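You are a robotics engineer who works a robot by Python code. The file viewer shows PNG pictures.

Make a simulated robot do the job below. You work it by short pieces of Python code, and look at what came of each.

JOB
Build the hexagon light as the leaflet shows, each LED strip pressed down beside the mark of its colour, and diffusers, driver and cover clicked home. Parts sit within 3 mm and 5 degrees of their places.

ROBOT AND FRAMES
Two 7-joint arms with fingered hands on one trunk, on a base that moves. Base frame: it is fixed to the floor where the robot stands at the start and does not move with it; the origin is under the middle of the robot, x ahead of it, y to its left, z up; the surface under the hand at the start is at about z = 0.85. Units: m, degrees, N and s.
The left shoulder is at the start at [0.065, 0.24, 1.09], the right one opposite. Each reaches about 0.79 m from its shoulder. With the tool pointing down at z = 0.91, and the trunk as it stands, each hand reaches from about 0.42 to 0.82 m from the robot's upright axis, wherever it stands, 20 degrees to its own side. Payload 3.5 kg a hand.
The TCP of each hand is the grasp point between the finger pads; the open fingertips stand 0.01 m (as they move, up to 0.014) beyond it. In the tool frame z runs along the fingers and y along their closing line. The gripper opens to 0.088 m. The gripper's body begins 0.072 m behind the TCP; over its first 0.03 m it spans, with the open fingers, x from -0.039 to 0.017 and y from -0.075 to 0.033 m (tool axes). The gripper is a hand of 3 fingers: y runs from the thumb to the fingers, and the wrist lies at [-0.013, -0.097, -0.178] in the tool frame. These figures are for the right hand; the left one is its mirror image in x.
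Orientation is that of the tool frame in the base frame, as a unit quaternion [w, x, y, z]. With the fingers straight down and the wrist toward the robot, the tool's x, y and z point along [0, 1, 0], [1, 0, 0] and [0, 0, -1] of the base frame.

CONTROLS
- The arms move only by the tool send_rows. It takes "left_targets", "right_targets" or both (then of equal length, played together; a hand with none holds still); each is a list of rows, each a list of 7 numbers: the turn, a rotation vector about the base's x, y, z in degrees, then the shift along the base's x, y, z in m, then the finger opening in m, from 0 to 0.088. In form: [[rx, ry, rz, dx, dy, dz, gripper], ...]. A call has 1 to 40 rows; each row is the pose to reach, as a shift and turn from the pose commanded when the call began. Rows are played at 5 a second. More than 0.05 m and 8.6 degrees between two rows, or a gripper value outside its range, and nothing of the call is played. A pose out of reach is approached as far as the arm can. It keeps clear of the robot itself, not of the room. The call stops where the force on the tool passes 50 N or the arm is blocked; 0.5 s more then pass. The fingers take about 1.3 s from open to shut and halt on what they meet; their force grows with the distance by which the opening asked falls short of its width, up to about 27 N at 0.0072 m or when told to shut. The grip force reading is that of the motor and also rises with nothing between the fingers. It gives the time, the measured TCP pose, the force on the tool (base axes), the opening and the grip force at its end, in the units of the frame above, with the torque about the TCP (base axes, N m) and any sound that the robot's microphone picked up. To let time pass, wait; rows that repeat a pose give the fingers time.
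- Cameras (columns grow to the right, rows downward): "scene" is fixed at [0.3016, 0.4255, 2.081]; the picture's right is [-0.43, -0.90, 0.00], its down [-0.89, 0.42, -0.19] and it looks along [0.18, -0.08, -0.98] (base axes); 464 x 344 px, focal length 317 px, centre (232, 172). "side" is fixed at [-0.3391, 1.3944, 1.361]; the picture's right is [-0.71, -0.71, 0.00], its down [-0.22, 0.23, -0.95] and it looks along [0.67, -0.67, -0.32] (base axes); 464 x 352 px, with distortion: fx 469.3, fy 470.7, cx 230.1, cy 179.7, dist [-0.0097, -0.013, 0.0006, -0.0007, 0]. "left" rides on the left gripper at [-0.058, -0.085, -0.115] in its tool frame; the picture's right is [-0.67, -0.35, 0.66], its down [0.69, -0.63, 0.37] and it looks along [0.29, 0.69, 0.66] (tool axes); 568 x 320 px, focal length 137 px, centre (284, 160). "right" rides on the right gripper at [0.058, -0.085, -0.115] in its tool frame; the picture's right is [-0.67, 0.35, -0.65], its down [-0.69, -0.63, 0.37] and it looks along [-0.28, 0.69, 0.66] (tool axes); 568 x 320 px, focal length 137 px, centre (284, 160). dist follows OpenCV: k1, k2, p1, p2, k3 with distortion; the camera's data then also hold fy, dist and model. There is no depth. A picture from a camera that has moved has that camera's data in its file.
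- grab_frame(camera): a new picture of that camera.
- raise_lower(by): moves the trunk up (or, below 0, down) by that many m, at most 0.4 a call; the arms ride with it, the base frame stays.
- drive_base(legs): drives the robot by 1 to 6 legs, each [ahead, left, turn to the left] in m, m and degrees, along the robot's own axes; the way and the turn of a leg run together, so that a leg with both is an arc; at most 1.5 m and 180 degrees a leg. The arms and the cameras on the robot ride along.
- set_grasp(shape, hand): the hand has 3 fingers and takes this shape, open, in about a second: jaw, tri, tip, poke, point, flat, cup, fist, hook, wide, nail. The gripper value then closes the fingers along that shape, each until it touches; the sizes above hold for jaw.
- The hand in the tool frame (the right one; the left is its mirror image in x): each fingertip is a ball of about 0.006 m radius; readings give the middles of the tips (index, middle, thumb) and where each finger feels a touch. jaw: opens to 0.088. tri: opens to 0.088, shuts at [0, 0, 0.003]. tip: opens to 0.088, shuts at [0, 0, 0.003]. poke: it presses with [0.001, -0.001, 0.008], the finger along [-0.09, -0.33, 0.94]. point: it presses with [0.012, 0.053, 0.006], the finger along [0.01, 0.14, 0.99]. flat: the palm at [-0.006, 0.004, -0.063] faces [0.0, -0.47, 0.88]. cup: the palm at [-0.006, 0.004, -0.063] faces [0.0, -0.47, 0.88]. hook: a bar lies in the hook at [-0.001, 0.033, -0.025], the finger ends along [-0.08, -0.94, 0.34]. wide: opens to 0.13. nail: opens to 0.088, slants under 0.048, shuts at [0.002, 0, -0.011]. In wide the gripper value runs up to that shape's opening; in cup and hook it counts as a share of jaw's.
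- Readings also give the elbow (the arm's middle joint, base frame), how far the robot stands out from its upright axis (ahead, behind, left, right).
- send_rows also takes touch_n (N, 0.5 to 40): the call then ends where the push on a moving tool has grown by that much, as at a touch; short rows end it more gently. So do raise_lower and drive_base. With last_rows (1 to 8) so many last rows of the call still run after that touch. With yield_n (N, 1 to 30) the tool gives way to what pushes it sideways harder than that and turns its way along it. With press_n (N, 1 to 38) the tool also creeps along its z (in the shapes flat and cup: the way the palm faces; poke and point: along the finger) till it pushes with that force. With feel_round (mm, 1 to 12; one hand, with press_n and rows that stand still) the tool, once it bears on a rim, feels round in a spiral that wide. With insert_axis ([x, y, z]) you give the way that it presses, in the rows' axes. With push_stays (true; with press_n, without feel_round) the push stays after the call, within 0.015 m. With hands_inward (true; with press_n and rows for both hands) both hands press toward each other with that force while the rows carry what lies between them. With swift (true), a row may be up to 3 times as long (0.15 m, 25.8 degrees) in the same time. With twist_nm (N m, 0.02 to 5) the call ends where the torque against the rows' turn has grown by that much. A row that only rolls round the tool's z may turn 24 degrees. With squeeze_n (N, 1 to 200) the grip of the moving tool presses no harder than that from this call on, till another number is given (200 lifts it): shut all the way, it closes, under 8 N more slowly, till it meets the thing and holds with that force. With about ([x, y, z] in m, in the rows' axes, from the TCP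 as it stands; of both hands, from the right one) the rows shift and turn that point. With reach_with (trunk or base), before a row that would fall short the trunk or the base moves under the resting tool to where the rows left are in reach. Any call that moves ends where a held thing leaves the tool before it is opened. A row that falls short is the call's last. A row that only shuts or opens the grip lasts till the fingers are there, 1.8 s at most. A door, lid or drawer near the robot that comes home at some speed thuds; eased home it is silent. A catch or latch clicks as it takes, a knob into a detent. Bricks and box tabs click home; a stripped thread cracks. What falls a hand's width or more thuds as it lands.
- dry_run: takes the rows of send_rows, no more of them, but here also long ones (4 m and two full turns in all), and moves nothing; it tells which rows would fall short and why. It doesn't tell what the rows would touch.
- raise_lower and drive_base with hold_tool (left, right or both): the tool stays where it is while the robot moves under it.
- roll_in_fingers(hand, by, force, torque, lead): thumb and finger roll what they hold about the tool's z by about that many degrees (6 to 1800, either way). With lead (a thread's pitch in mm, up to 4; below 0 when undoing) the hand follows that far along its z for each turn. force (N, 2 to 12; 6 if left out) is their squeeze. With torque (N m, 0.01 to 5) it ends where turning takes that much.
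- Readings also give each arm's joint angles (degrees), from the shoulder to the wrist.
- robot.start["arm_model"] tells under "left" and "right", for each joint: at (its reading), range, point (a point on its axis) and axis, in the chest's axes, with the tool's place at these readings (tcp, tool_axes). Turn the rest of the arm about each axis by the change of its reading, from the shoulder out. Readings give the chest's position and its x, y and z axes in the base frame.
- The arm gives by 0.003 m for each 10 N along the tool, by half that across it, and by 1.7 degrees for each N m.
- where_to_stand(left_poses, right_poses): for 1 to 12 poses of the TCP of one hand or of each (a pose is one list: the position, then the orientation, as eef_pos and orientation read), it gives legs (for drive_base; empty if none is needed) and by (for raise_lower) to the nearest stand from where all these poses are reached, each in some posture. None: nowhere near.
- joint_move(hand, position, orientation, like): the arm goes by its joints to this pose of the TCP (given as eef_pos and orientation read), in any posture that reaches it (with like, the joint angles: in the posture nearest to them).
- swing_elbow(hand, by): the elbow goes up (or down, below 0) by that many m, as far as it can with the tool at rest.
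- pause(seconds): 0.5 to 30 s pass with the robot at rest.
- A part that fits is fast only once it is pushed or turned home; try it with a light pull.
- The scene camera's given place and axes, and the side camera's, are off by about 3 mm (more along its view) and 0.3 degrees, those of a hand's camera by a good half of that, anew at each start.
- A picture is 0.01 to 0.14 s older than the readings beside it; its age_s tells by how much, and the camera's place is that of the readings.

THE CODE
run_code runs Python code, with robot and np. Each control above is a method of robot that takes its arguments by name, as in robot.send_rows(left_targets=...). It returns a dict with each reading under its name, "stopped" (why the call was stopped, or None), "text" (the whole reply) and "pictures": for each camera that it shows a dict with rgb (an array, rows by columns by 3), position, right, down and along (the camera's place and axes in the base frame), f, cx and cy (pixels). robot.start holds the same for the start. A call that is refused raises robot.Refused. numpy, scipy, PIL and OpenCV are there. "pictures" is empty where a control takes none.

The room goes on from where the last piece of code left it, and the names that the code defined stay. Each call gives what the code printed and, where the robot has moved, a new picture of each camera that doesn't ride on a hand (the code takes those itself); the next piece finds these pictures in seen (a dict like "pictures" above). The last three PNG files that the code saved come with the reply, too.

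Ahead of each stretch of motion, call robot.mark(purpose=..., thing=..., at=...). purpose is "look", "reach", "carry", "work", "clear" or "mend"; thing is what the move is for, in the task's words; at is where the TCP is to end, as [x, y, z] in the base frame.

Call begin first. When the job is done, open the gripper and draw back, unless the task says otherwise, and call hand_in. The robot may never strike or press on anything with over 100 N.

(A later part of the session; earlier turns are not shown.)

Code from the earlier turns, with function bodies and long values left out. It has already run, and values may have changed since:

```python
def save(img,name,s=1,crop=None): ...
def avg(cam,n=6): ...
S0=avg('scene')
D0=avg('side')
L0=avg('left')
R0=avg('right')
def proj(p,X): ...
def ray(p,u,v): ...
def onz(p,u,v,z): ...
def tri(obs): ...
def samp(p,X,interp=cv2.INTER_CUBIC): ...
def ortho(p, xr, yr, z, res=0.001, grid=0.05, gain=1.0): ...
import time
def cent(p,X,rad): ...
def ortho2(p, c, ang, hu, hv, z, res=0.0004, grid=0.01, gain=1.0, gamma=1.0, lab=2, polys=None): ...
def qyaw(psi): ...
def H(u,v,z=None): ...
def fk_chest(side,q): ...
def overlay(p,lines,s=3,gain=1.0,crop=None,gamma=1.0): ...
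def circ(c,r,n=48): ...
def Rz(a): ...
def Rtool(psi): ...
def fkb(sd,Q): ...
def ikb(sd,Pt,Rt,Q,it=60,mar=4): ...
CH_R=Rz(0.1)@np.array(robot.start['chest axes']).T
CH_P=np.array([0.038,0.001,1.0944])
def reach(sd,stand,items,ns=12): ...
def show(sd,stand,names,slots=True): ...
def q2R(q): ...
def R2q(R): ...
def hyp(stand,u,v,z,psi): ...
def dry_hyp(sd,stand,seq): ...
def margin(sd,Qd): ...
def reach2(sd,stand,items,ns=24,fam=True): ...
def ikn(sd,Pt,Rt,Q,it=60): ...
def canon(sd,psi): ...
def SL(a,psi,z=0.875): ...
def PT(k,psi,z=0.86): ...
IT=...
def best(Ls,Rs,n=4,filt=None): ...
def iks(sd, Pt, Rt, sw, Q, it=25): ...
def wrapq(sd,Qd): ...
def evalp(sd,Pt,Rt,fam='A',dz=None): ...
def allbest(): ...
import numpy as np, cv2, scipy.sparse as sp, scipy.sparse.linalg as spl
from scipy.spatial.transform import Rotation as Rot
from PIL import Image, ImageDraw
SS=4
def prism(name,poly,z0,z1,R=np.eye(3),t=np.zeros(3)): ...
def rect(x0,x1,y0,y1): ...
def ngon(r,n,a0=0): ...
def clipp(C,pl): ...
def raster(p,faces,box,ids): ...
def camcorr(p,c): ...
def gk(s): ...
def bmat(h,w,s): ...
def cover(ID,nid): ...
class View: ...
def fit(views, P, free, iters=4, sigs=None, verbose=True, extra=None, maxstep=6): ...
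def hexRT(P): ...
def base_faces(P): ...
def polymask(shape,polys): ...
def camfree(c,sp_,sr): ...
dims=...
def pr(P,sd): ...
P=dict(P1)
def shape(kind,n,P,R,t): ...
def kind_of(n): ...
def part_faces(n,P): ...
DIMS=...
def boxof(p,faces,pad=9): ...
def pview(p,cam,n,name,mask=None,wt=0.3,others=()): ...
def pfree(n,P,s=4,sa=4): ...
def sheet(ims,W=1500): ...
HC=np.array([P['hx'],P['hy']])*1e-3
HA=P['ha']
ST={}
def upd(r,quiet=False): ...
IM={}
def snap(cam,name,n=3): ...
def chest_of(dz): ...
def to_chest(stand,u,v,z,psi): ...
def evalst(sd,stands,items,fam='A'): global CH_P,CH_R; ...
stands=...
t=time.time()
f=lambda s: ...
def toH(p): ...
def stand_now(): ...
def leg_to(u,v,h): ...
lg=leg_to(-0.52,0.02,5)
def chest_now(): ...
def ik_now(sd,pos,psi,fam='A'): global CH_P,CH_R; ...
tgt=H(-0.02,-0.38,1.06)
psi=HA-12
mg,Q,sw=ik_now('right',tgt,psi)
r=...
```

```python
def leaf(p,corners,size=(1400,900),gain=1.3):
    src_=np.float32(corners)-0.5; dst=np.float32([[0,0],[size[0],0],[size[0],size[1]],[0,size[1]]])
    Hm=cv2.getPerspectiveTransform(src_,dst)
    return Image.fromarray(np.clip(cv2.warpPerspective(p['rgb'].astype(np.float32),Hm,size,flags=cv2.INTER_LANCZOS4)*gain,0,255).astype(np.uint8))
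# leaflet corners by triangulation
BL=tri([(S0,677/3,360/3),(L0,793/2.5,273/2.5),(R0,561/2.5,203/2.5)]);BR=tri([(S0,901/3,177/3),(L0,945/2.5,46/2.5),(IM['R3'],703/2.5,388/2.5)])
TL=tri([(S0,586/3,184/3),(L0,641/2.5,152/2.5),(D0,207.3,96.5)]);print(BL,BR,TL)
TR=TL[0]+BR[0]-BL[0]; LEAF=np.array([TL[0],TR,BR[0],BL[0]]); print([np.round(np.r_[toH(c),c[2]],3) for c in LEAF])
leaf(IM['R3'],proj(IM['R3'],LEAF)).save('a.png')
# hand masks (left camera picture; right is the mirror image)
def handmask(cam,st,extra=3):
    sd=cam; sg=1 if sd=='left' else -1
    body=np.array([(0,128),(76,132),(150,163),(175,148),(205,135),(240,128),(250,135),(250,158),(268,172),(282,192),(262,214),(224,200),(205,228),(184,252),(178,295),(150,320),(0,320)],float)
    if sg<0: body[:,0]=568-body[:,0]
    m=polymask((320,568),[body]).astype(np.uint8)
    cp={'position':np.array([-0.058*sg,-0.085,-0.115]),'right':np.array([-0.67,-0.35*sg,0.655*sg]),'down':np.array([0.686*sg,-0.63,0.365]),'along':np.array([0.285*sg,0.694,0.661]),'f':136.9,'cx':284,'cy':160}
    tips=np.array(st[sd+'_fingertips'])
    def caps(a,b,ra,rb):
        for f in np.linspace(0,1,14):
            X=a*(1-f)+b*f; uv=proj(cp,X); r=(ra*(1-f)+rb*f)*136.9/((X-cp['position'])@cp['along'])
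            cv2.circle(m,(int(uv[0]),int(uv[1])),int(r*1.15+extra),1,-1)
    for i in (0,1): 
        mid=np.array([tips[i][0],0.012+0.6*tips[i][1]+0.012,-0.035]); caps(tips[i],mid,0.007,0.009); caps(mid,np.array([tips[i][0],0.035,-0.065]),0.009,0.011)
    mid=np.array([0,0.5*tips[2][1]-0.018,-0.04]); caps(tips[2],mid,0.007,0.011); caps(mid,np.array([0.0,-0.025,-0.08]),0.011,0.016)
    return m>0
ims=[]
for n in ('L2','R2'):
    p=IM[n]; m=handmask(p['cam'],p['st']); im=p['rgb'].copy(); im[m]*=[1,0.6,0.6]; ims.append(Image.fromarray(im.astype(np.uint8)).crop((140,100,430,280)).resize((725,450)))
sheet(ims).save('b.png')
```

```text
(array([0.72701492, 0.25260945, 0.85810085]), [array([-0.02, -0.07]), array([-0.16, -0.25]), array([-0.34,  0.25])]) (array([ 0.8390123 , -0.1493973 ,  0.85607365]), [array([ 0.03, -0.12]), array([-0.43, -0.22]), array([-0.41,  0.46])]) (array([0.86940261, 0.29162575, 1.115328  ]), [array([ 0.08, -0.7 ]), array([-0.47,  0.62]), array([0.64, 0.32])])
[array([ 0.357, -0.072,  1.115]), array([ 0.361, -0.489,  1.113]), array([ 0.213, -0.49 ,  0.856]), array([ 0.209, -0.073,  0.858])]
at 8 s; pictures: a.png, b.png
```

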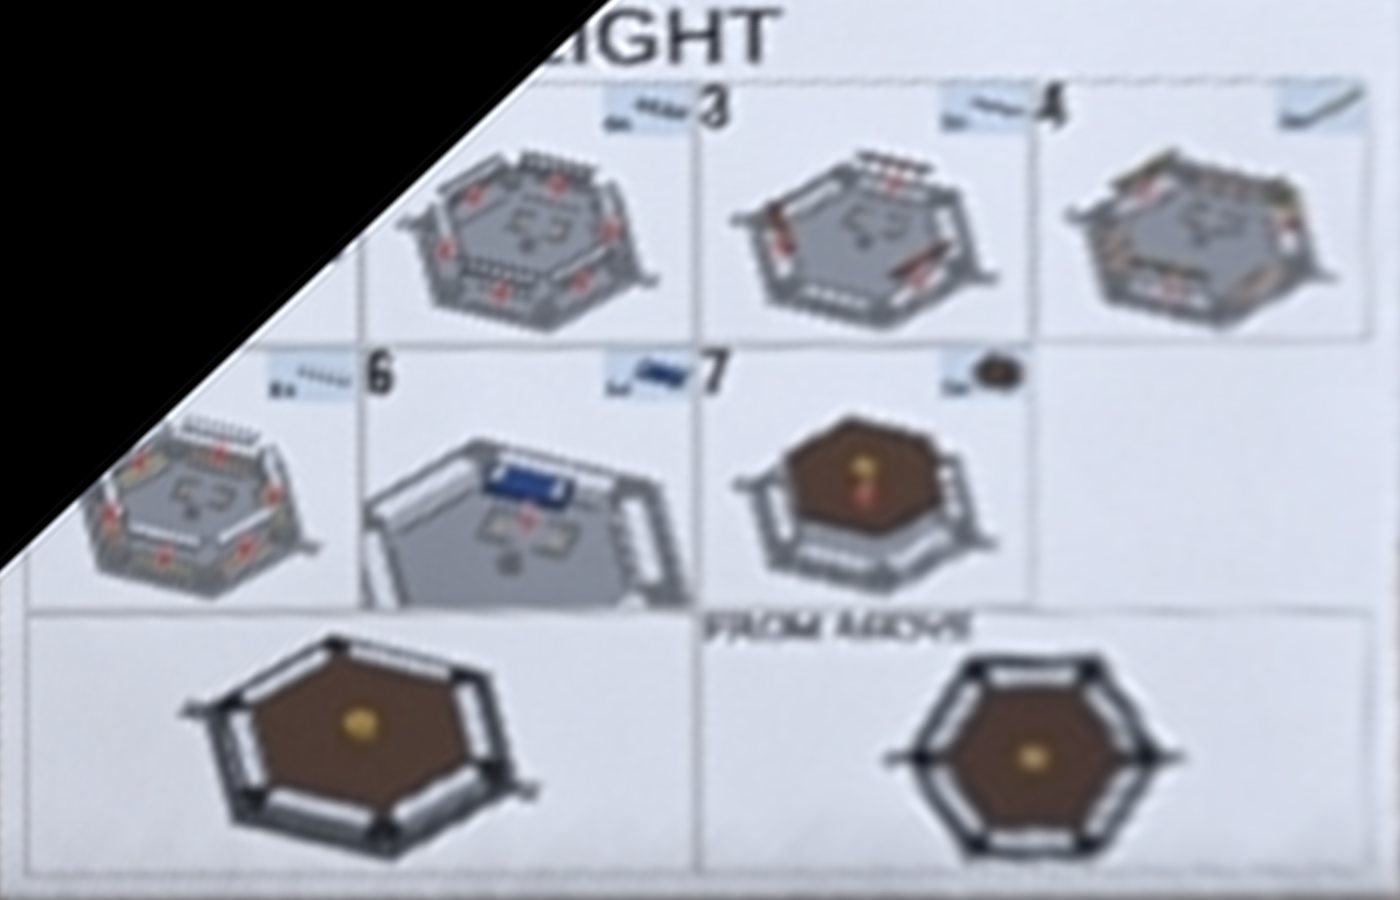

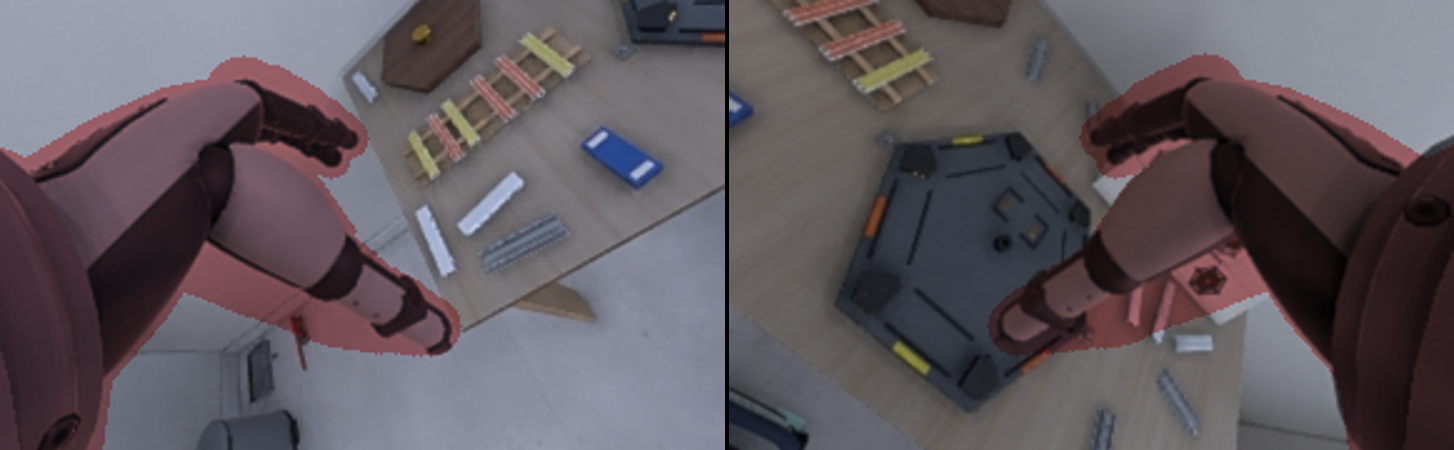

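```python
from scipy.spatial.transform import Slerp
GRIP={'left':0.088,'right':0.088}
def cur(sd): return np.array(ST[sd+'_eef_pos']),q2R(ST[sd+'_orientation'])
def yaw_of(R): return np.degrees(np.arctan2(R[1,1],R[0,1]))
def make_rows(sd,pts,Rt,g,speed=0.04,rot=7.5,rspan=(0,1),gspan=(0,1),round_=0.04,nmin=2,ease=True,dyaw=None):
    p0,R0_=cur(sd); pts=[p0]+[np.array(p,float) for p in pts]
    # dense path with rounded corners
    D=[pts[0]]
    for i in range(1,len(pts)-1):
        a,b,c=pts[i-1],pts[i],pts[i+1]; la=np.linalg.norm(b-a);lc=np.linalg.norm(c-b)
        s=b+(a-b)*min(round_/max(la,1e-9),0.5); e=b+(c-b)*min(round_/max(lc,1e-9),0.5)
        for t in np.linspace(0,1,12): D.append((1-t)**2*s+2*t*(1-t)*b+t*t*e)
    D.append(pts[-1]); D=np.array(D); L=np.r_[0,np.cumsum(np.linalg.norm(np.diff(D,axis=0),axis=1))]+1e-9*np.arange(len(D))
    if dyaw is None: rv=Rot.from_matrix(Rt@R0_.T).as_rotvec(); rotf=lambda f:rv*f; ang=np.degrees(np.linalg.norm(rv))
    else:
        rem=Rot.from_matrix(Rt@(Rz(dyaw)@R0_).T).as_rotvec(); ang=abs(dyaw)+np.degrees(np.linalg.norm(rem))
        rotf=lambda f:(Rot.from_rotvec(rem*f)*Rot.from_euler('z',dyaw*f,degrees=True)).as_rotvec()
    g0=GRIP[sd]
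    for n in range(nmin,41):
        t=np.arange(1,n+1)/n
        if ease:
            w=np.minimum(1,np.minimum((np.arange(n)+1)/2.2,(n-np.arange(n))/2.8)); t=np.cumsum(w)/w.sum()
        X=np.stack([np.interp(t*L[-1],L,D[:,k]) for k in range(3)],1)
        f=np.clip((t-rspan[0])/(rspan[1]-rspan[0]),0,1); gg=g0+(g-g0)*np.clip((t-gspan[0])/(gspan[1]-gspan[0]),0,1)
        if np.linalg.norm(np.diff(np.vstack([p0,X]),axis=0),axis=1).max()<=speed and np.diff(np.r_[0,f]).max()*ang<=rot: break
    return [[*map(float,np.degrees(rotf(f[i]))),*map(float,X[i]-p0),float(gg[i])] for i in range(n)]
def brief(sd):
    p,R=cur(sd); tilt=np.degrees(Rot.from_matrix(R@Rtool(yaw_of(R)).T).as_rotvec())
    print('%s t=%.1f pos %s yaw %.2f tilt %s F %s w %.4f gf %.1f q %s elb %s'%(sd,ST['time_s'],np.round(p*1000,1),yaw_of(R),np.round(tilt[:2],2),ST[sd+'_wrist_force'],ST[sd+'_width'],ST[sd+'_finger_force'],[int(x) for x in ST[sd+'_joint angles']],np.round(ST[sd+'_elbow'],2)))
KNOWN=set(robot.start.keys())
def send(sd,rows,**kw):
    r=upd(robot.send_rows(**{sd+'_targets':rows},**kw)); GRIP[sd]=rows[-1][6]; brief(sd)
    ex={k:v for k,v in r.items() if k not in KNOWN}
    if ex: print('   ',ex)
    return r
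def go(sd,pts,psi,g=None,dry=True,opts={},**kw):
    Rt=Rtool(psi) if np.isscalar(psi) else psi
    rows=make_rows(sd,pts,Rt,GRIP[sd] if g is None else g,**kw)
    if dry:
        d=robot.dry_run(**{sd+'_targets':rows})
        if 'every row is in reach' not in d['text']: raise RuntimeError(d['text'])
    return send(sd,rows,**opts)
robot.mark(purpose='reach',thing='channel',at=[0.639,-0.128,0.86])
r=go('right',[[0.634,-0.128,0.96],[0.639,-0.128,0.905]],3.0,0.036)
print(r['text'])
snap('right','R4');save(np.clip(IM['R4']['rgb']*1.2,0,255),'b.png',2.5)
save(np.clip(IM['R4']['rgb']*1.2,0,255),'a.png',9,(190,150,330,270))
```

```text
right t=10.4 pos [ 638.8 -129.3  907.3] yaw 3.08 tilt [-0.16 -0.  ] F [0.1, -0.2, 0.3] w 0.0364 gf 0.1 q [18, 69, -13, 95, 68, -70, 57] elb [ 0.29 -0.29  1.09]
    {"right joints allow a turn about the tool's z of": [90.0, -110.0]}
time_s: 10.4
left_eef_pos: [0.1786, 0.6262, 1.2371]
left_orientation: [0.0, 0.573, 0.819, 0.0]
left_wrist_force: [-0.3, -0.8, -0.2]
left_torque: [0.0, 0.01, -0.02]
left_width: 0.0877
left_finger_force: 0.1
left_shape: jaw
left_fingertips: [[-0.0047, 0.0494, 0.0013], [0.0096, 0.0501, 0.0026], [0.0003, -0.0505, 0.0003]]
left_joint angles: [-19.5, 96.7, 68.5, 121.5, 136.8, -112.0, 70.9]
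left_elbow: [-0.1521, 0.6688, 1.2541]
right_eef_pos: [0.6388, -0.1293, 0.9073]
right_orientation: [0.001, 0.688, 0.726, -0.001]
right_wrist_force: [0.1, -0.2, 0.3]
right_torque: [-0.02, 0.0, 0.01]
right_width: 0.0364
right_finger_force: 0.1
right_shape: jaw
right_fingertips: [[0.0053, 0.024, 0.003], [-0.0089, 0.0238, 0.0018], [-0.0002, -0.0249, 0.0037]]
right_joint angles: [18.0, 69.7, -13.6, 95.7, 68.1, -70.9, 57.6]
right_elbow: [0.2945, -0.2908, 1.0947]
right joints allow a turn about the tool's z of: [90.0, -110.0]
trunk travel left (down, up): [-0.273, 0.182]
robot x, y, heading: [0.0007, 0.1528, 20.0]
stands out: [0.552, 0.258, 0.606, 0.583]
chest position: [0.0029, 0.1513, 1.1938]
chest axes: [[0.9347, 0.3431, -0.0929], [-0.3446, 0.9387, 0.0], [0.0872, 0.032, 0.9957]]
at 10 s; pictures: scene, side, b.png, a.png
```

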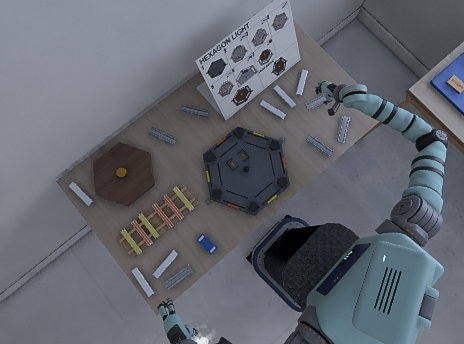

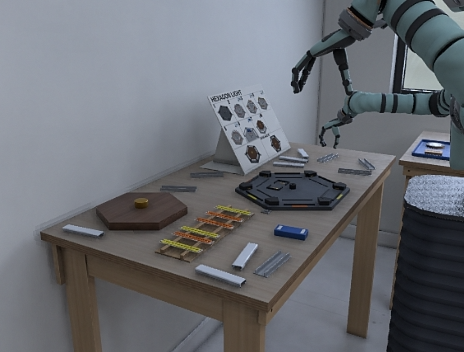

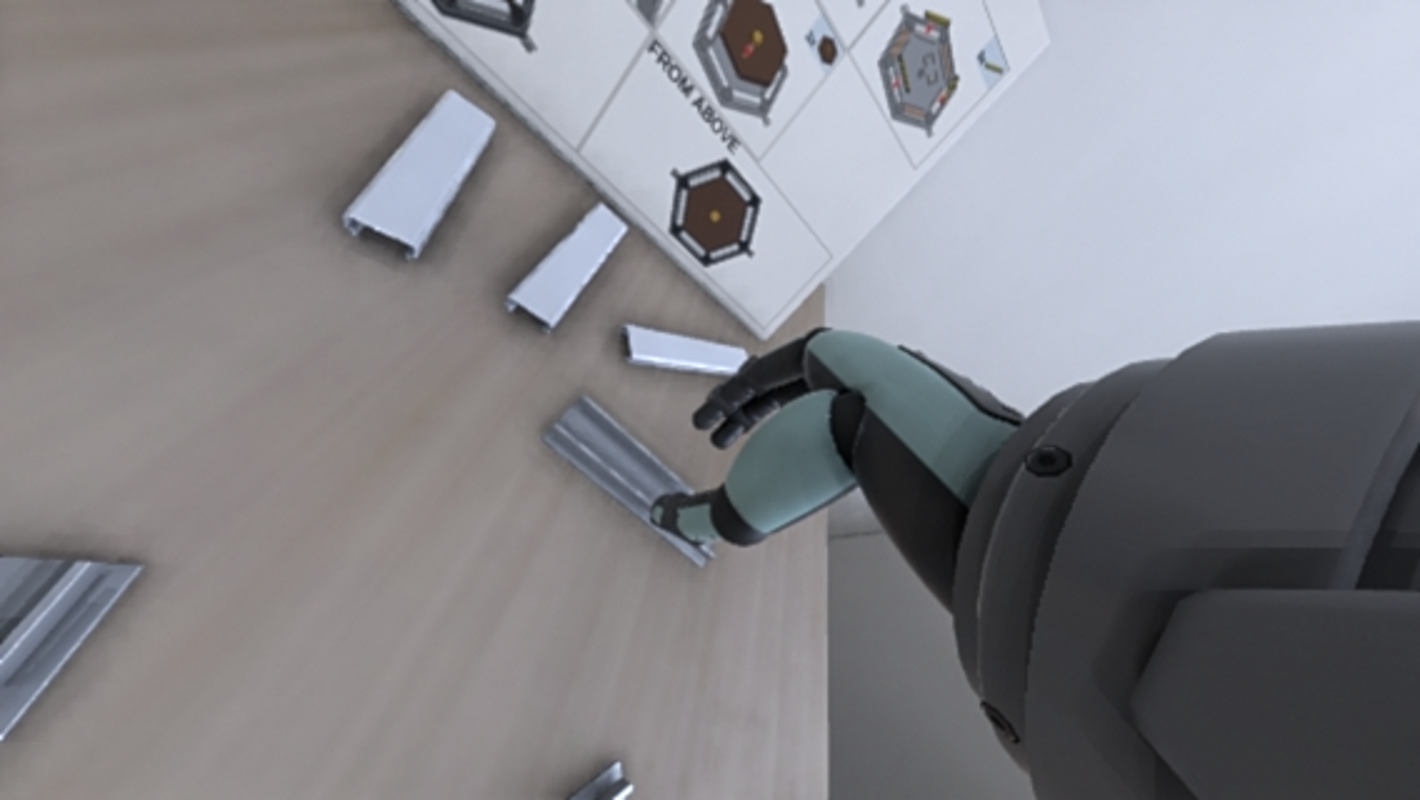

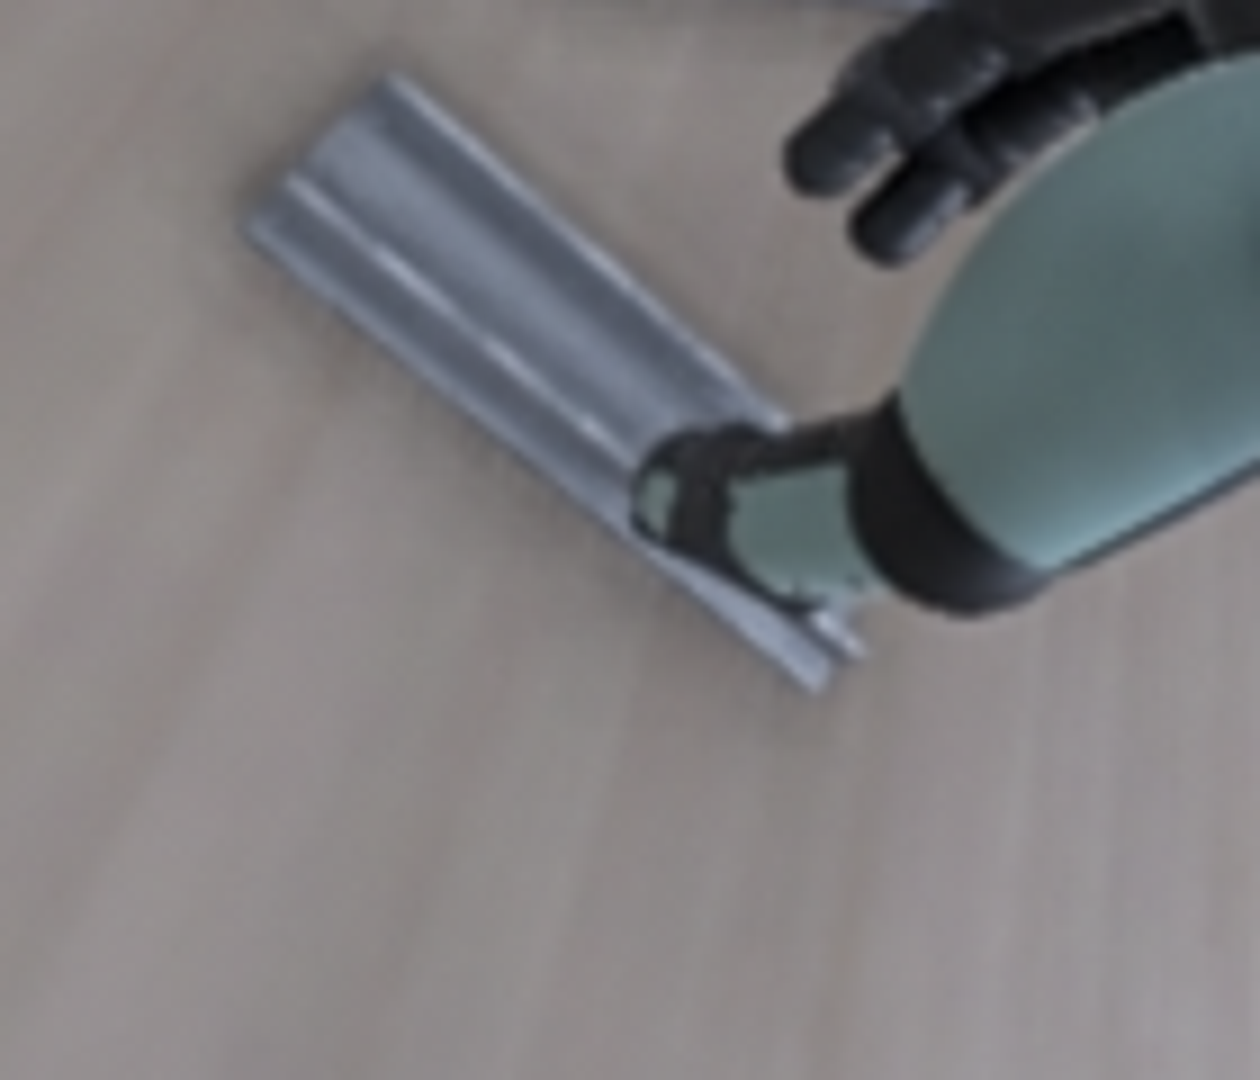

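```python
BD=set(dims)|{'hx','hy','ha','zp','zt'}
def bview(name,wt=0.3,extra=None,mask=None,box=None):
    p=IM[name]; cam={'left':'L','right':'R','scene':'S','side':'D'}[p['cam']]
    m=handmask(p['cam'],p['st']) if cam in 'LR' else None
    if mask is not None: m=mask if m is None else m|mask
    if box is None:
        ID=raster(p,base_faces(P),(0,0,p['rgb'].shape[1],p['rgb'].shape[0]),{}); yy,xx=np.nonzero(ID[::SS,::SS])
        box=(max(0,xx.min()-7),max(0,yy.min()-7),min(p['rgb'].shape[1],xx.max()+7),min(p['rgb'].shape[0],yy.max()+7))
    v=View(p,cam,(lambda P:base_faces(P)+extra(P)) if extra else base_faces,box,m,name=name,wt=wt,focus=('B.',)); v.uses=lambda k:k in BD
    if cam in 'SD': v.cs=2
    return v
snap('scene','S4');snap('side','D4')
VB={n:bview(n) for n in ('L0','L1','L2','R0','R1','R2','R3')}; VB['S4']=bview('S4',0.1); VB['D4']=bview('D4',0.1)
def efree(n,sp_=0.5,sr=0.08): return {n+'e%d'%i:((0.4,0,sp_) if i<3 else (0.1,0,sr)) for i in range(6)}
fr={'hx':(0.5,506,10),'hy':(0.5,268,10),'ha':(0.2,15,2),'zp':(0.5,864,5)}
for c,a,b in (('L',1.7,0.17),('R',1.7,0.17),('S',3,0.3),('D',3,0.3)): fr.update(camfree(c,a,b))
for n in VB:
    if n[0] in 'LR': fr.update(efree(n))
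t=time.time()
Pb,sd=fit(list(VB.values()),P,fr,5,sigs=[1.5,1.2,0.8]);print(time.time()-t)
def prc(P,sd):
    print('  '.join('%s=%.2f(%.2f)'%(k,P[k],sd[k]) for k in sd if not(k[-1].isdigit() and k[-2] in 'ce' and len(k)>2)))
    for k in sd:
        if k.endswith(('c0','e0')) and len(k)>2: print(k[:-1],np.round([P[k[:-1]+str(i)] for i in range(6)],2),'+-',np.round([sd[k[:-1]+str(i)] for i in range(6)],2))
prc(Pb,sd)
sheet([VB['R3'].pic(Pb,5),VB['R2'].pic(Pb,5)]).save('a.png')
```

```text
0 max step 4.16 [1.8, 2.6, 2.3, 1.5, 2.1, 1.7, 1.8, 1.8, 2.0]
1 max step 1.59 [2.0, 2.3, 2.5, 1.6, 1.7, 1.8, 1.7, 2.0, 2.5]
2 max step 1.69 [2.5, 2.6, 3.2, 2.0, 2.1, 2.1, 2.1, 2.6, 3.3]
3 max step 0.72 [2.5, 2.6, 3.2, 2.0, 2.0, 2.0, 2.1, 2.6, 3.2]
4 max step 0.54 [2.5, 2.6, 3.1, 2.0, 2.0, 2.0, 2.1, 2.5, 3.2]
41.51537370681763
hx=506.98(0.20)  hy=267.87(0.25)  ha=15.02(0.04)  zp=865.43(0.18)
Lc [-0.32  0.36  0.28  0.14 -0.03 -0.13] +- [0.47 0.42 0.38 0.06 0.06 0.06]
Rc [-0.63  0.82 -1.78 -0.07 -0.02 -0.06] +- [0.35 0.37 0.32 0.05 0.05 0.05]
Sc [-2.15  0.4  -0.62  0.13  0.08 -0.11] +- [1.47 1.5  1.88 0.08 0.08 0.19]
Dc [-2.56  6.11  0.78  0.27  0.07  0.04] +- [1.16 0.59 1.22 0.03 0.06 0.12]
L0e [ 0.06 -0.54 -0.1   0.04 -0.06 -0.06] +- [0.41 0.39 0.37 0.06 0.06 0.06]
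L1e [ 0.21  0.27 -0.26 -0.06  0.07  0.03] +- [0.42 0.41 0.39 0.06 0.06 0.06]
L2e [-0.29  0.3   0.38  0.05 -0.02  0.  ] +- [0.41 0.39 0.38 0.06 0.05 0.06]
R0e [ 0.56  0.06 -0.09 -0.01  0.    0.  ] +- [0.34 0.33 0.31 0.05 0.05 0.05]
R1e [-0.48  0.46 -0.35 -0.03 -0.07 -0.06] +- [0.34 0.33 0.32 0.05 0.05 0.05]
R2e [ 0.28  0.01  0.   -0.02  0.05 -0.04] +- [0.4  0.4  0.36 0.06 0.06 0.06]
R3e [-0.42 -0.46  0.29  0.05  0.02  0.08] +- [0.36 0.36 0.35 0.05 0.05 0.06]
at 10 s; pictures: a.png
```

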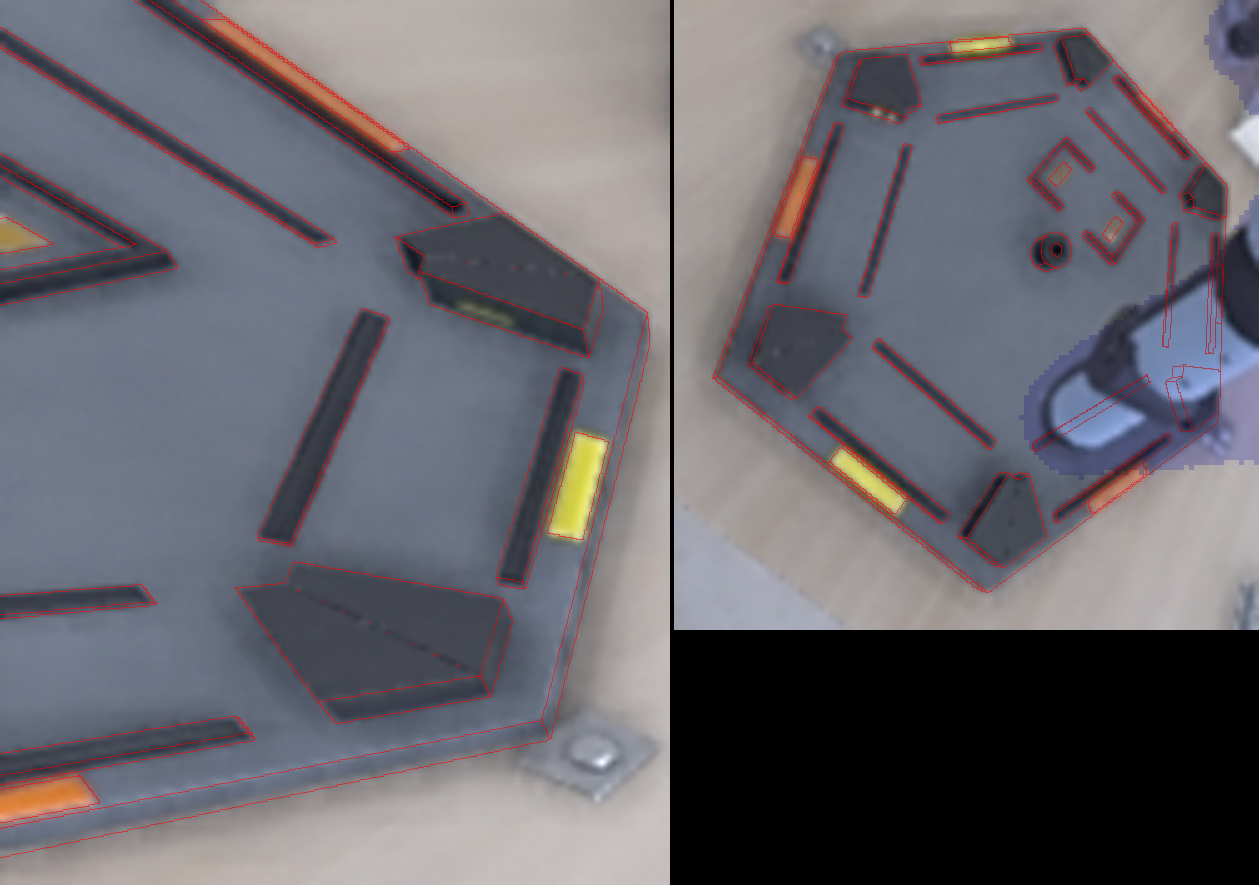

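```python
P.update({k:Pb[k] for k in fr}); P['zt']=852.
HC=np.array([P['hx'],P['hy']])*1e-3; HA=P['ha']
def pv(name,n,wt=0.3,others=(),mask=None):
    p=IM[name]; cam={'left':'L','right':'R','scene':'S','side':'D'}[p['cam']]
    m=handmask(p['cam'],p['st'],2) if cam in 'LR' else None
    if mask is not None: m=mask if m is None else m|mask
    v=pview(p,cam,n,name,m,wt,others)
    if cam in 'SD': v.cs=2
    return v
def zoom(v,P,gain=1.3,size=700):
    sc=int(max(4,min(16,size/max(v.w,v.h)))); return v.pic(P,sc,gain,1.0)
P['C2_x']=489.;P['C2_y']=-163.;P['C2_a']=-39
VC=[pv('R4','C3'),pv('R3','C3'),pv('R3','C1'),pv('R3','C2'),pv('R4','C1'),pv('L0','C1'),pv('R2','C6'),pv('D4','C6',0.15),pv('L0','C6')]
fr={}
for n in ['C1','C2','C3','C6']: fr.update(pfree(n,P))
Pc,sd=fit(VC,P,fr,5,sigs=[1.6,1.6,1.2,0.8],verbose=False)
prc(Pc,sd)
sheet([zoom(v,Pc) for v in VC[:5]]).save('a.png')
fr.update({k:(0.3,P[k],1.0 if k not in('ct','cwt') else 0.3) for k in DIMS['C']}); fr['zt']=(0.4,852,1.5); fr.update(efree('R4'))
Pc2,sd=fit(VC,Pc,fr,6,sigs=[0.7],verbose=False);prc(Pc2,sd)
sheet([zoom(v,Pc2) for v in VC[:5]]).save('b.png')
```

```text
C1_x=467.88(0.20)  C1_y=-39.52(0.13)  C1_a=27.43(0.11)  C2_x=491.55(0.42)  C2_y=-160.15(0.40)  C2_a=-41.67(0.23)  C3_x=639.19(0.35)  C3_y=-128.33(0.75)  C3_a=92.54(0.47)  C6_x=245.98(0.38)  C6_y=674.37(0.76)  C6_a=101.21(0.46)
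C1_x=467.82(0.27)  C1_y=-39.56(0.18)  C1_a=27.43(0.16)  C2_x=492.40(0.38)  C2_y=-159.58(0.38)  C2_a=-41.89(0.25)  C3_x=638.40(0.50)  C3_y=-128.59(0.74)  C3_a=92.75(0.37)  C6_x=245.71(0.37)  C6_y=673.85(0.85)  C6_a=101.47(0.43)  cl=57.01(0.25)  cf=18.14(0.18)  ct=2.12(0.26)  cwo=12.22(0.13)  cwt=1.91(0.17)  ch=9.44(0.36)  zt=852.42(0.36)
R4e [-0.08 -0.11  0.04  0.01 -0.01  0.01] +- [0.41 0.34 0.36 0.08 0.07 0.07]
at 10 s; pictures: a.png, b.png
```

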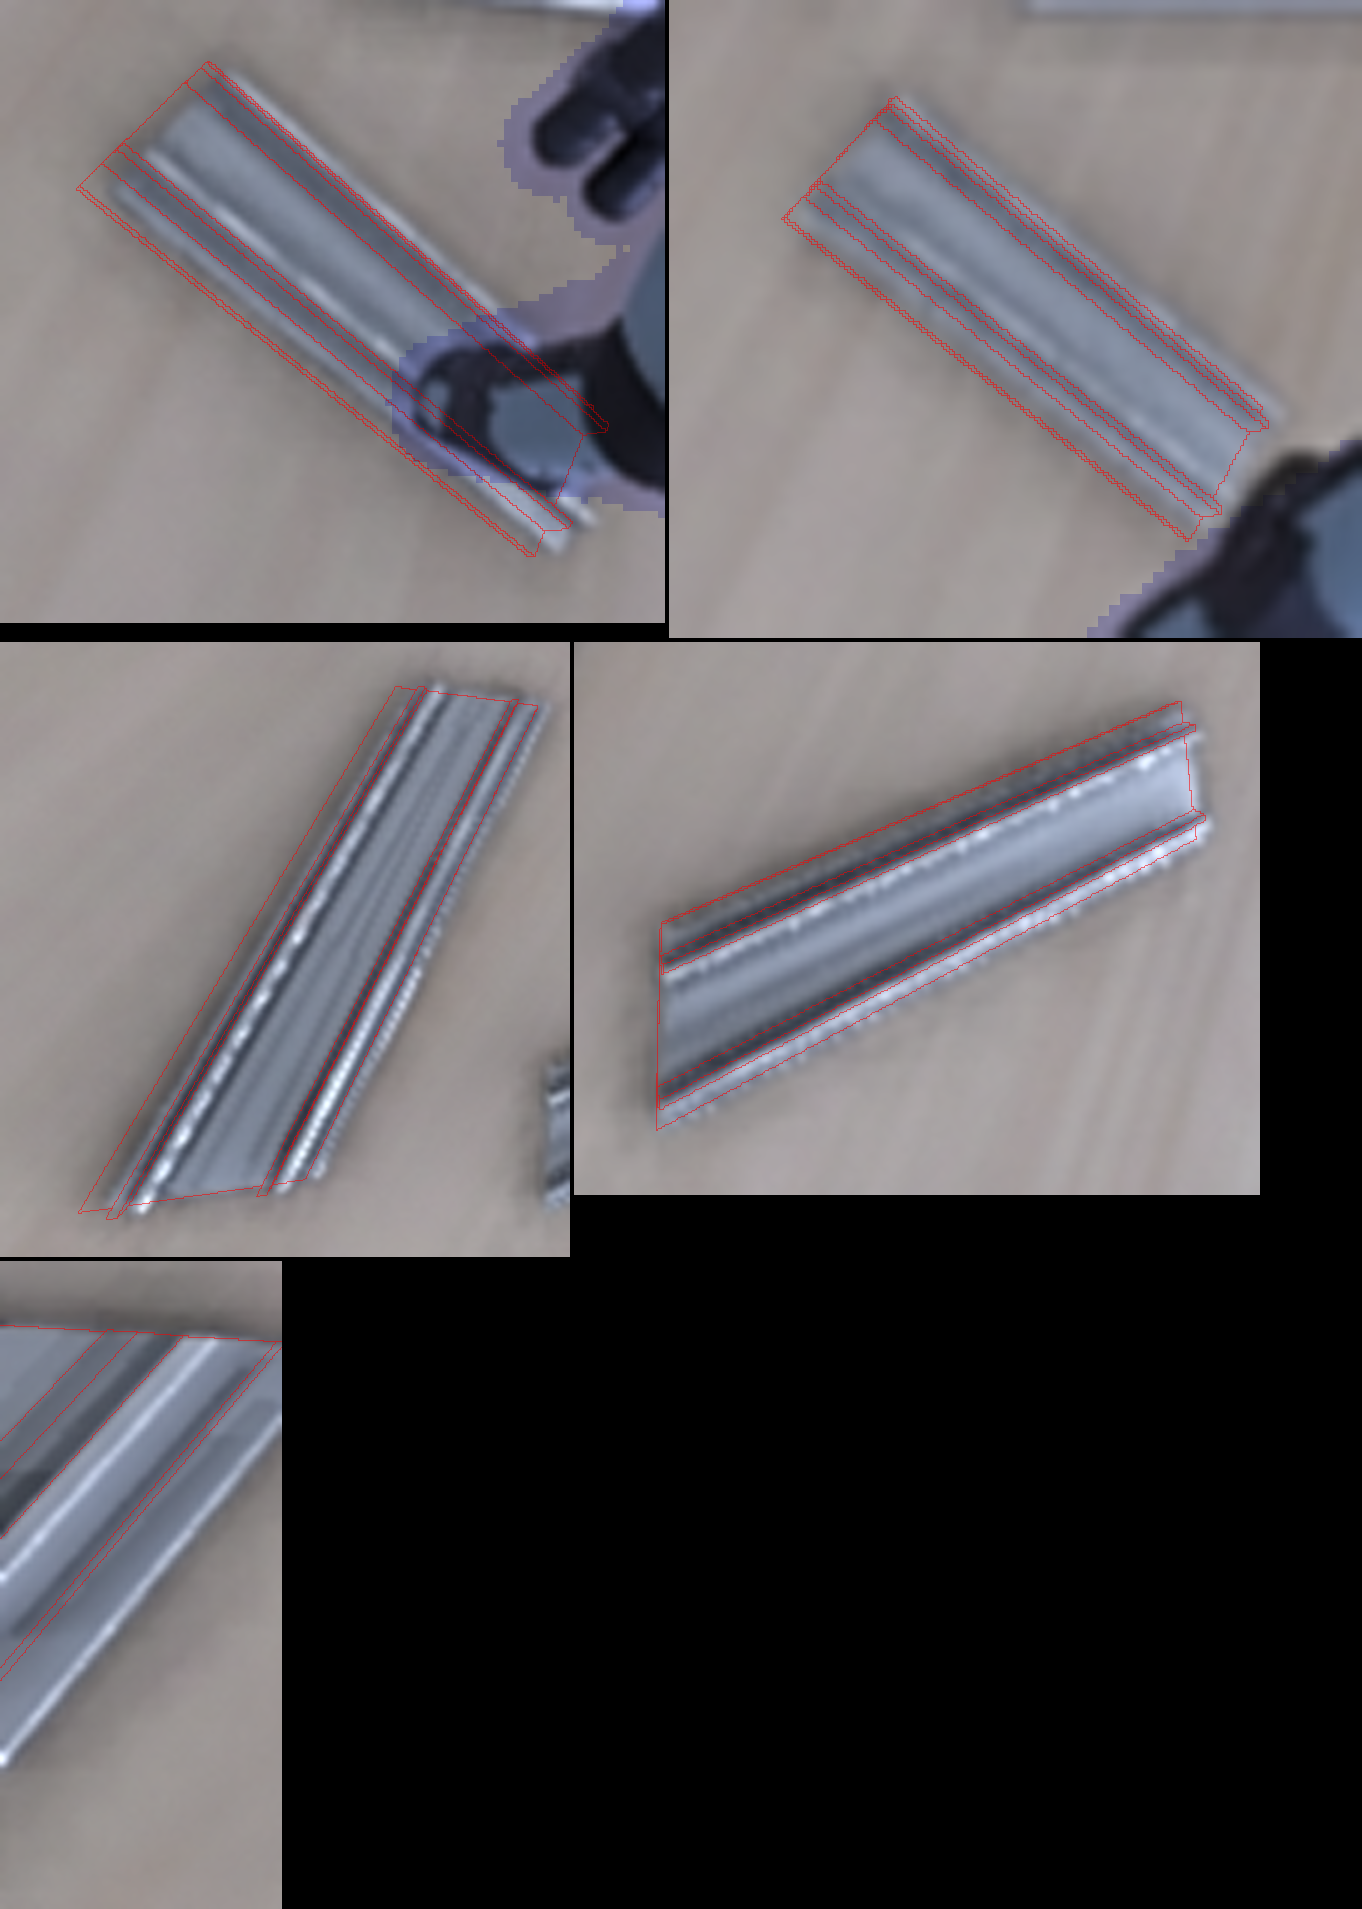

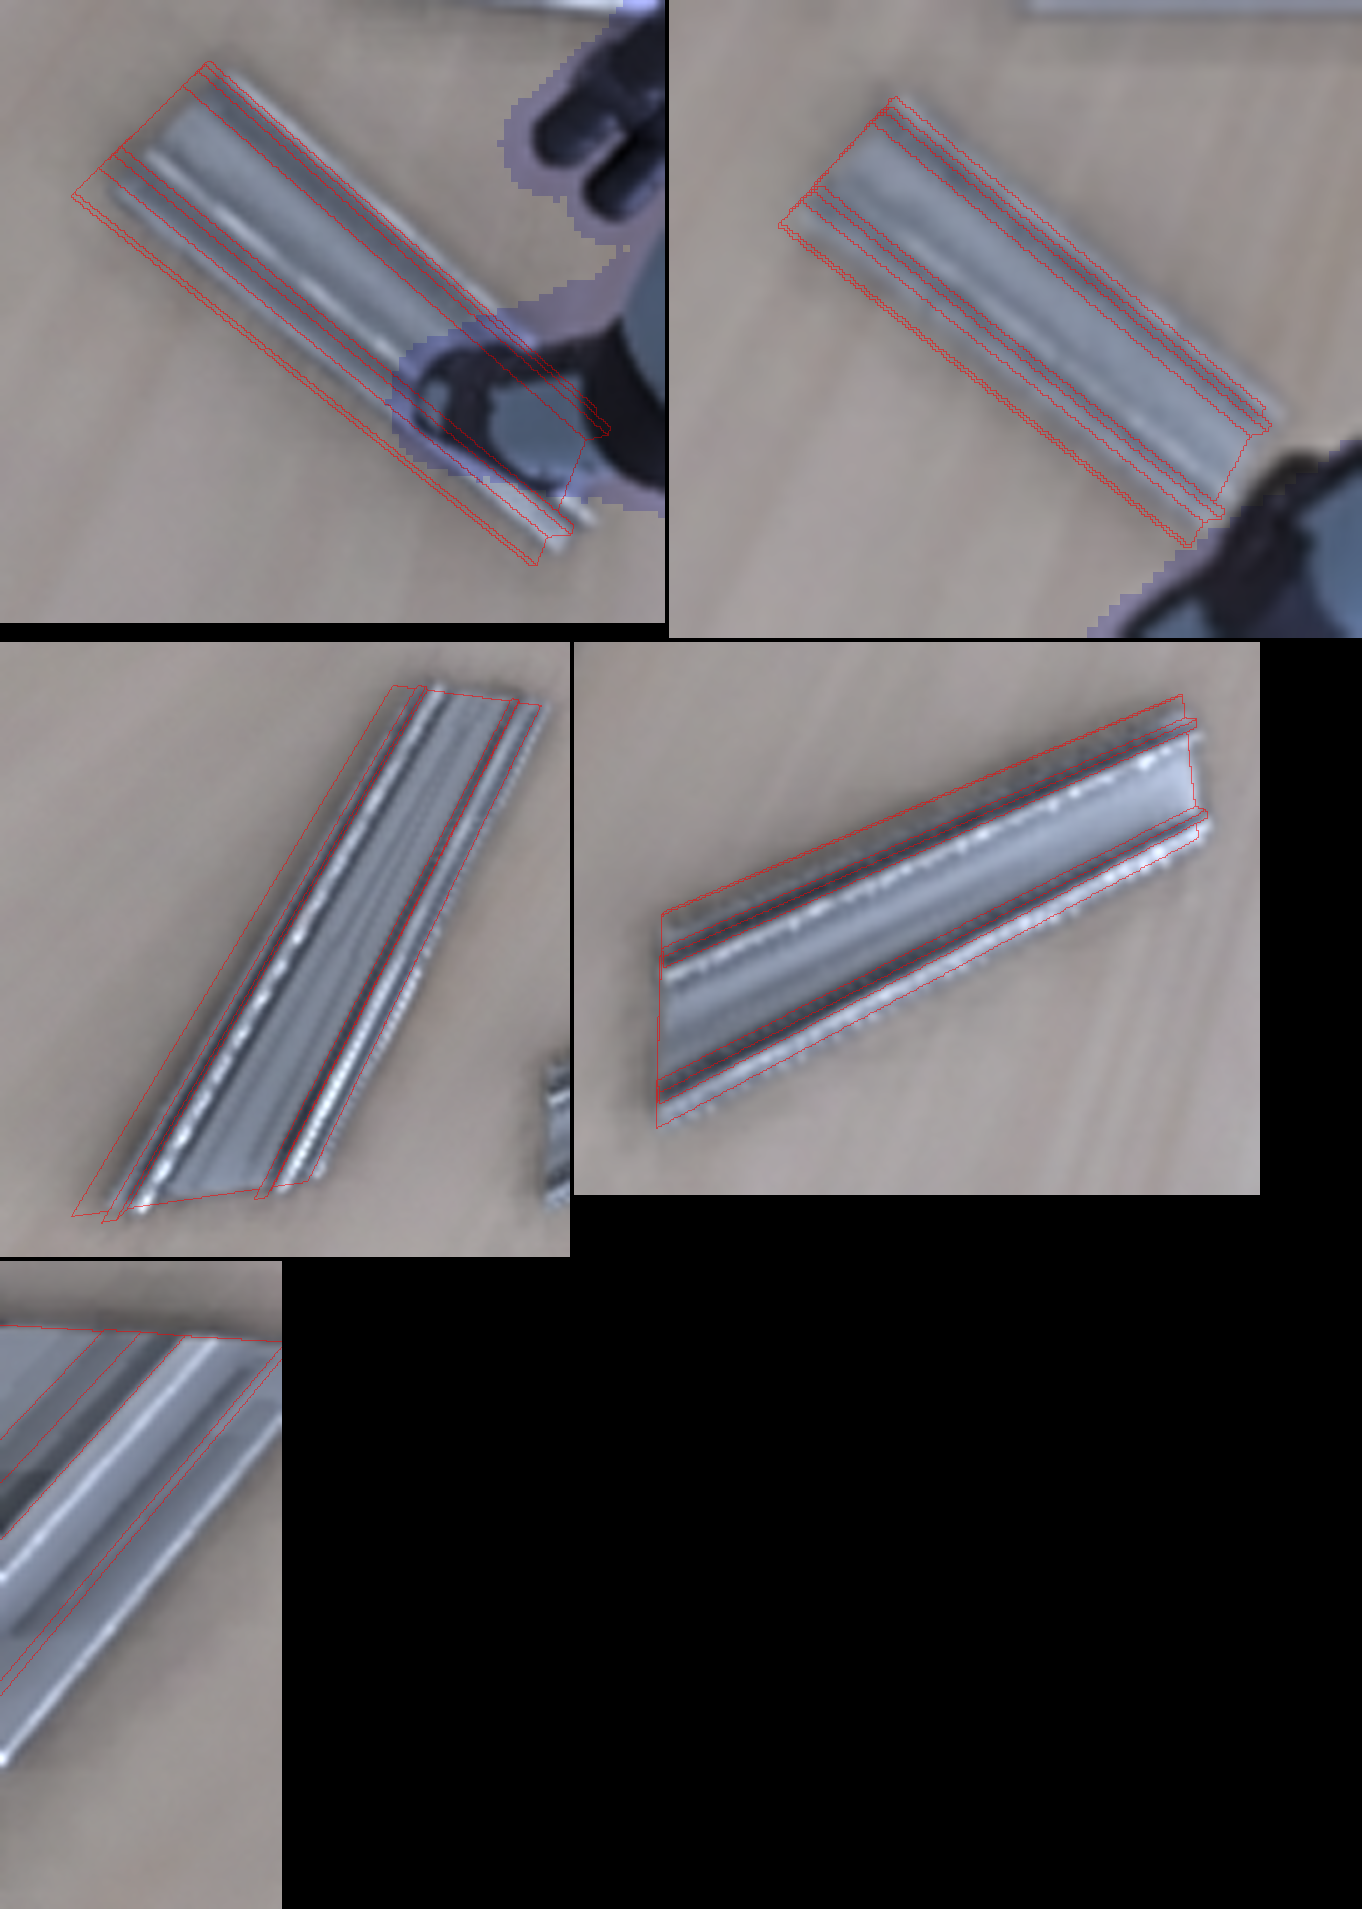

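```python
def cp(name,P_=None):
    P_=P if P_ is None else P_; p=IM[name]; cam={'left':'L','right':'R','scene':'S','side':'D'}[p['cam']]
    return camcorr(p,np.array([P_.get(cam+'c%d'%i,0)+P_.get(name+'e%d'%i,0) for i in range(6)]))
def xsec(name,c,ang,xr=(-40,40),yr=30,zr=(-6,22),res=0.1,z0=None):
    p=cp(name); z0=P['zt'] if z0 is None else z0
    ys=np.arange(yr,-yr,-res); zs=np.arange(zr[1],zr[0],-res); acc=0;n=0
    Z,Y=np.meshgrid(zs,ys,indexing='ij'); R=Rz(ang)
    for x in np.linspace(xr[0],xr[1],25):
        X=(np.stack([np.full_like(Y,x),Y,Z+z0],-1)@R.T+[c[0],c[1],0])*1e-3
        uv=proj(p,X); ok=((uv[...,0]>1)&(uv[...,0]<p['rgb'].shape[1]-1)&(uv[...,1]>1)&(uv[...,1]<p['rgb'].shape[0]-1))[...,None]
        acc=acc+samp(p,X)*ok;n=n+ok
    return acc/np.maximum(n,1)
def xpic(a,yr=30,zr=(-6,22),res=0.1,gain=1.3,title=''):
    im=Image.fromarray(np.clip(a*gain,0,255).astype(np.uint8)); d=ImageDraw.Draw(im,'RGBA')
    for y in range(-yr//5*5,yr+1,5): d.line([((yr-y)/res,0),((yr-y)/res,im.height)],fill=(0,255,255,90 if y==0 else 40)); d.text(((yr-y)/res+2,2),str(y),fill='yellow')
    for z in range(zr[0]//5*5,zr[1]+1,5): d.line([(0,(zr[1]-z)/res),(im.width,(zr[1]-z)/res)],fill=(0,255,255,90 if z==0 else 40)); d.text((2,(zr[1]-z)/res-10),str(z),fill='yellow')
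    d.text((20,im.height-12),title,fill='red'); return im
c=(467.0,-41.5);a=27.3
XS={n:xsec(n,c,a,xr=xr) for n,xr in (('R3',(-40,40)),('R4',(35,50)),('L0',(-40,40)),('R0',(0,45)),('R1',(-40,40)),('L1',(-40,40)))}
sheet([xpic(XS[n],title=n) for n in XS],1300).save('a.png')
sheet([ortho2(cp(n),np.array(c)*1e-3,a,0.07,0.03,P['zt']*1e-3+0.002,0.00015,gain=1.3) for n in ('R3','L0','R0')]).save('b.png')
for n in XS: print(n,np.round(Rz(a).T@(cp(n)['position']*1000-[c[0],c[1],P['zt']])))
```

```text
R3 [ 21. -19. 322.]
R4 [ 56. -66. 171.]
L0 [-30. 434. 399.]
R0 [-82. 169. 341.]
R1 [-81. 168. 441.]
L1 [-29. 433. 499.]
at 10 s; pictures: a.png, b.png
```

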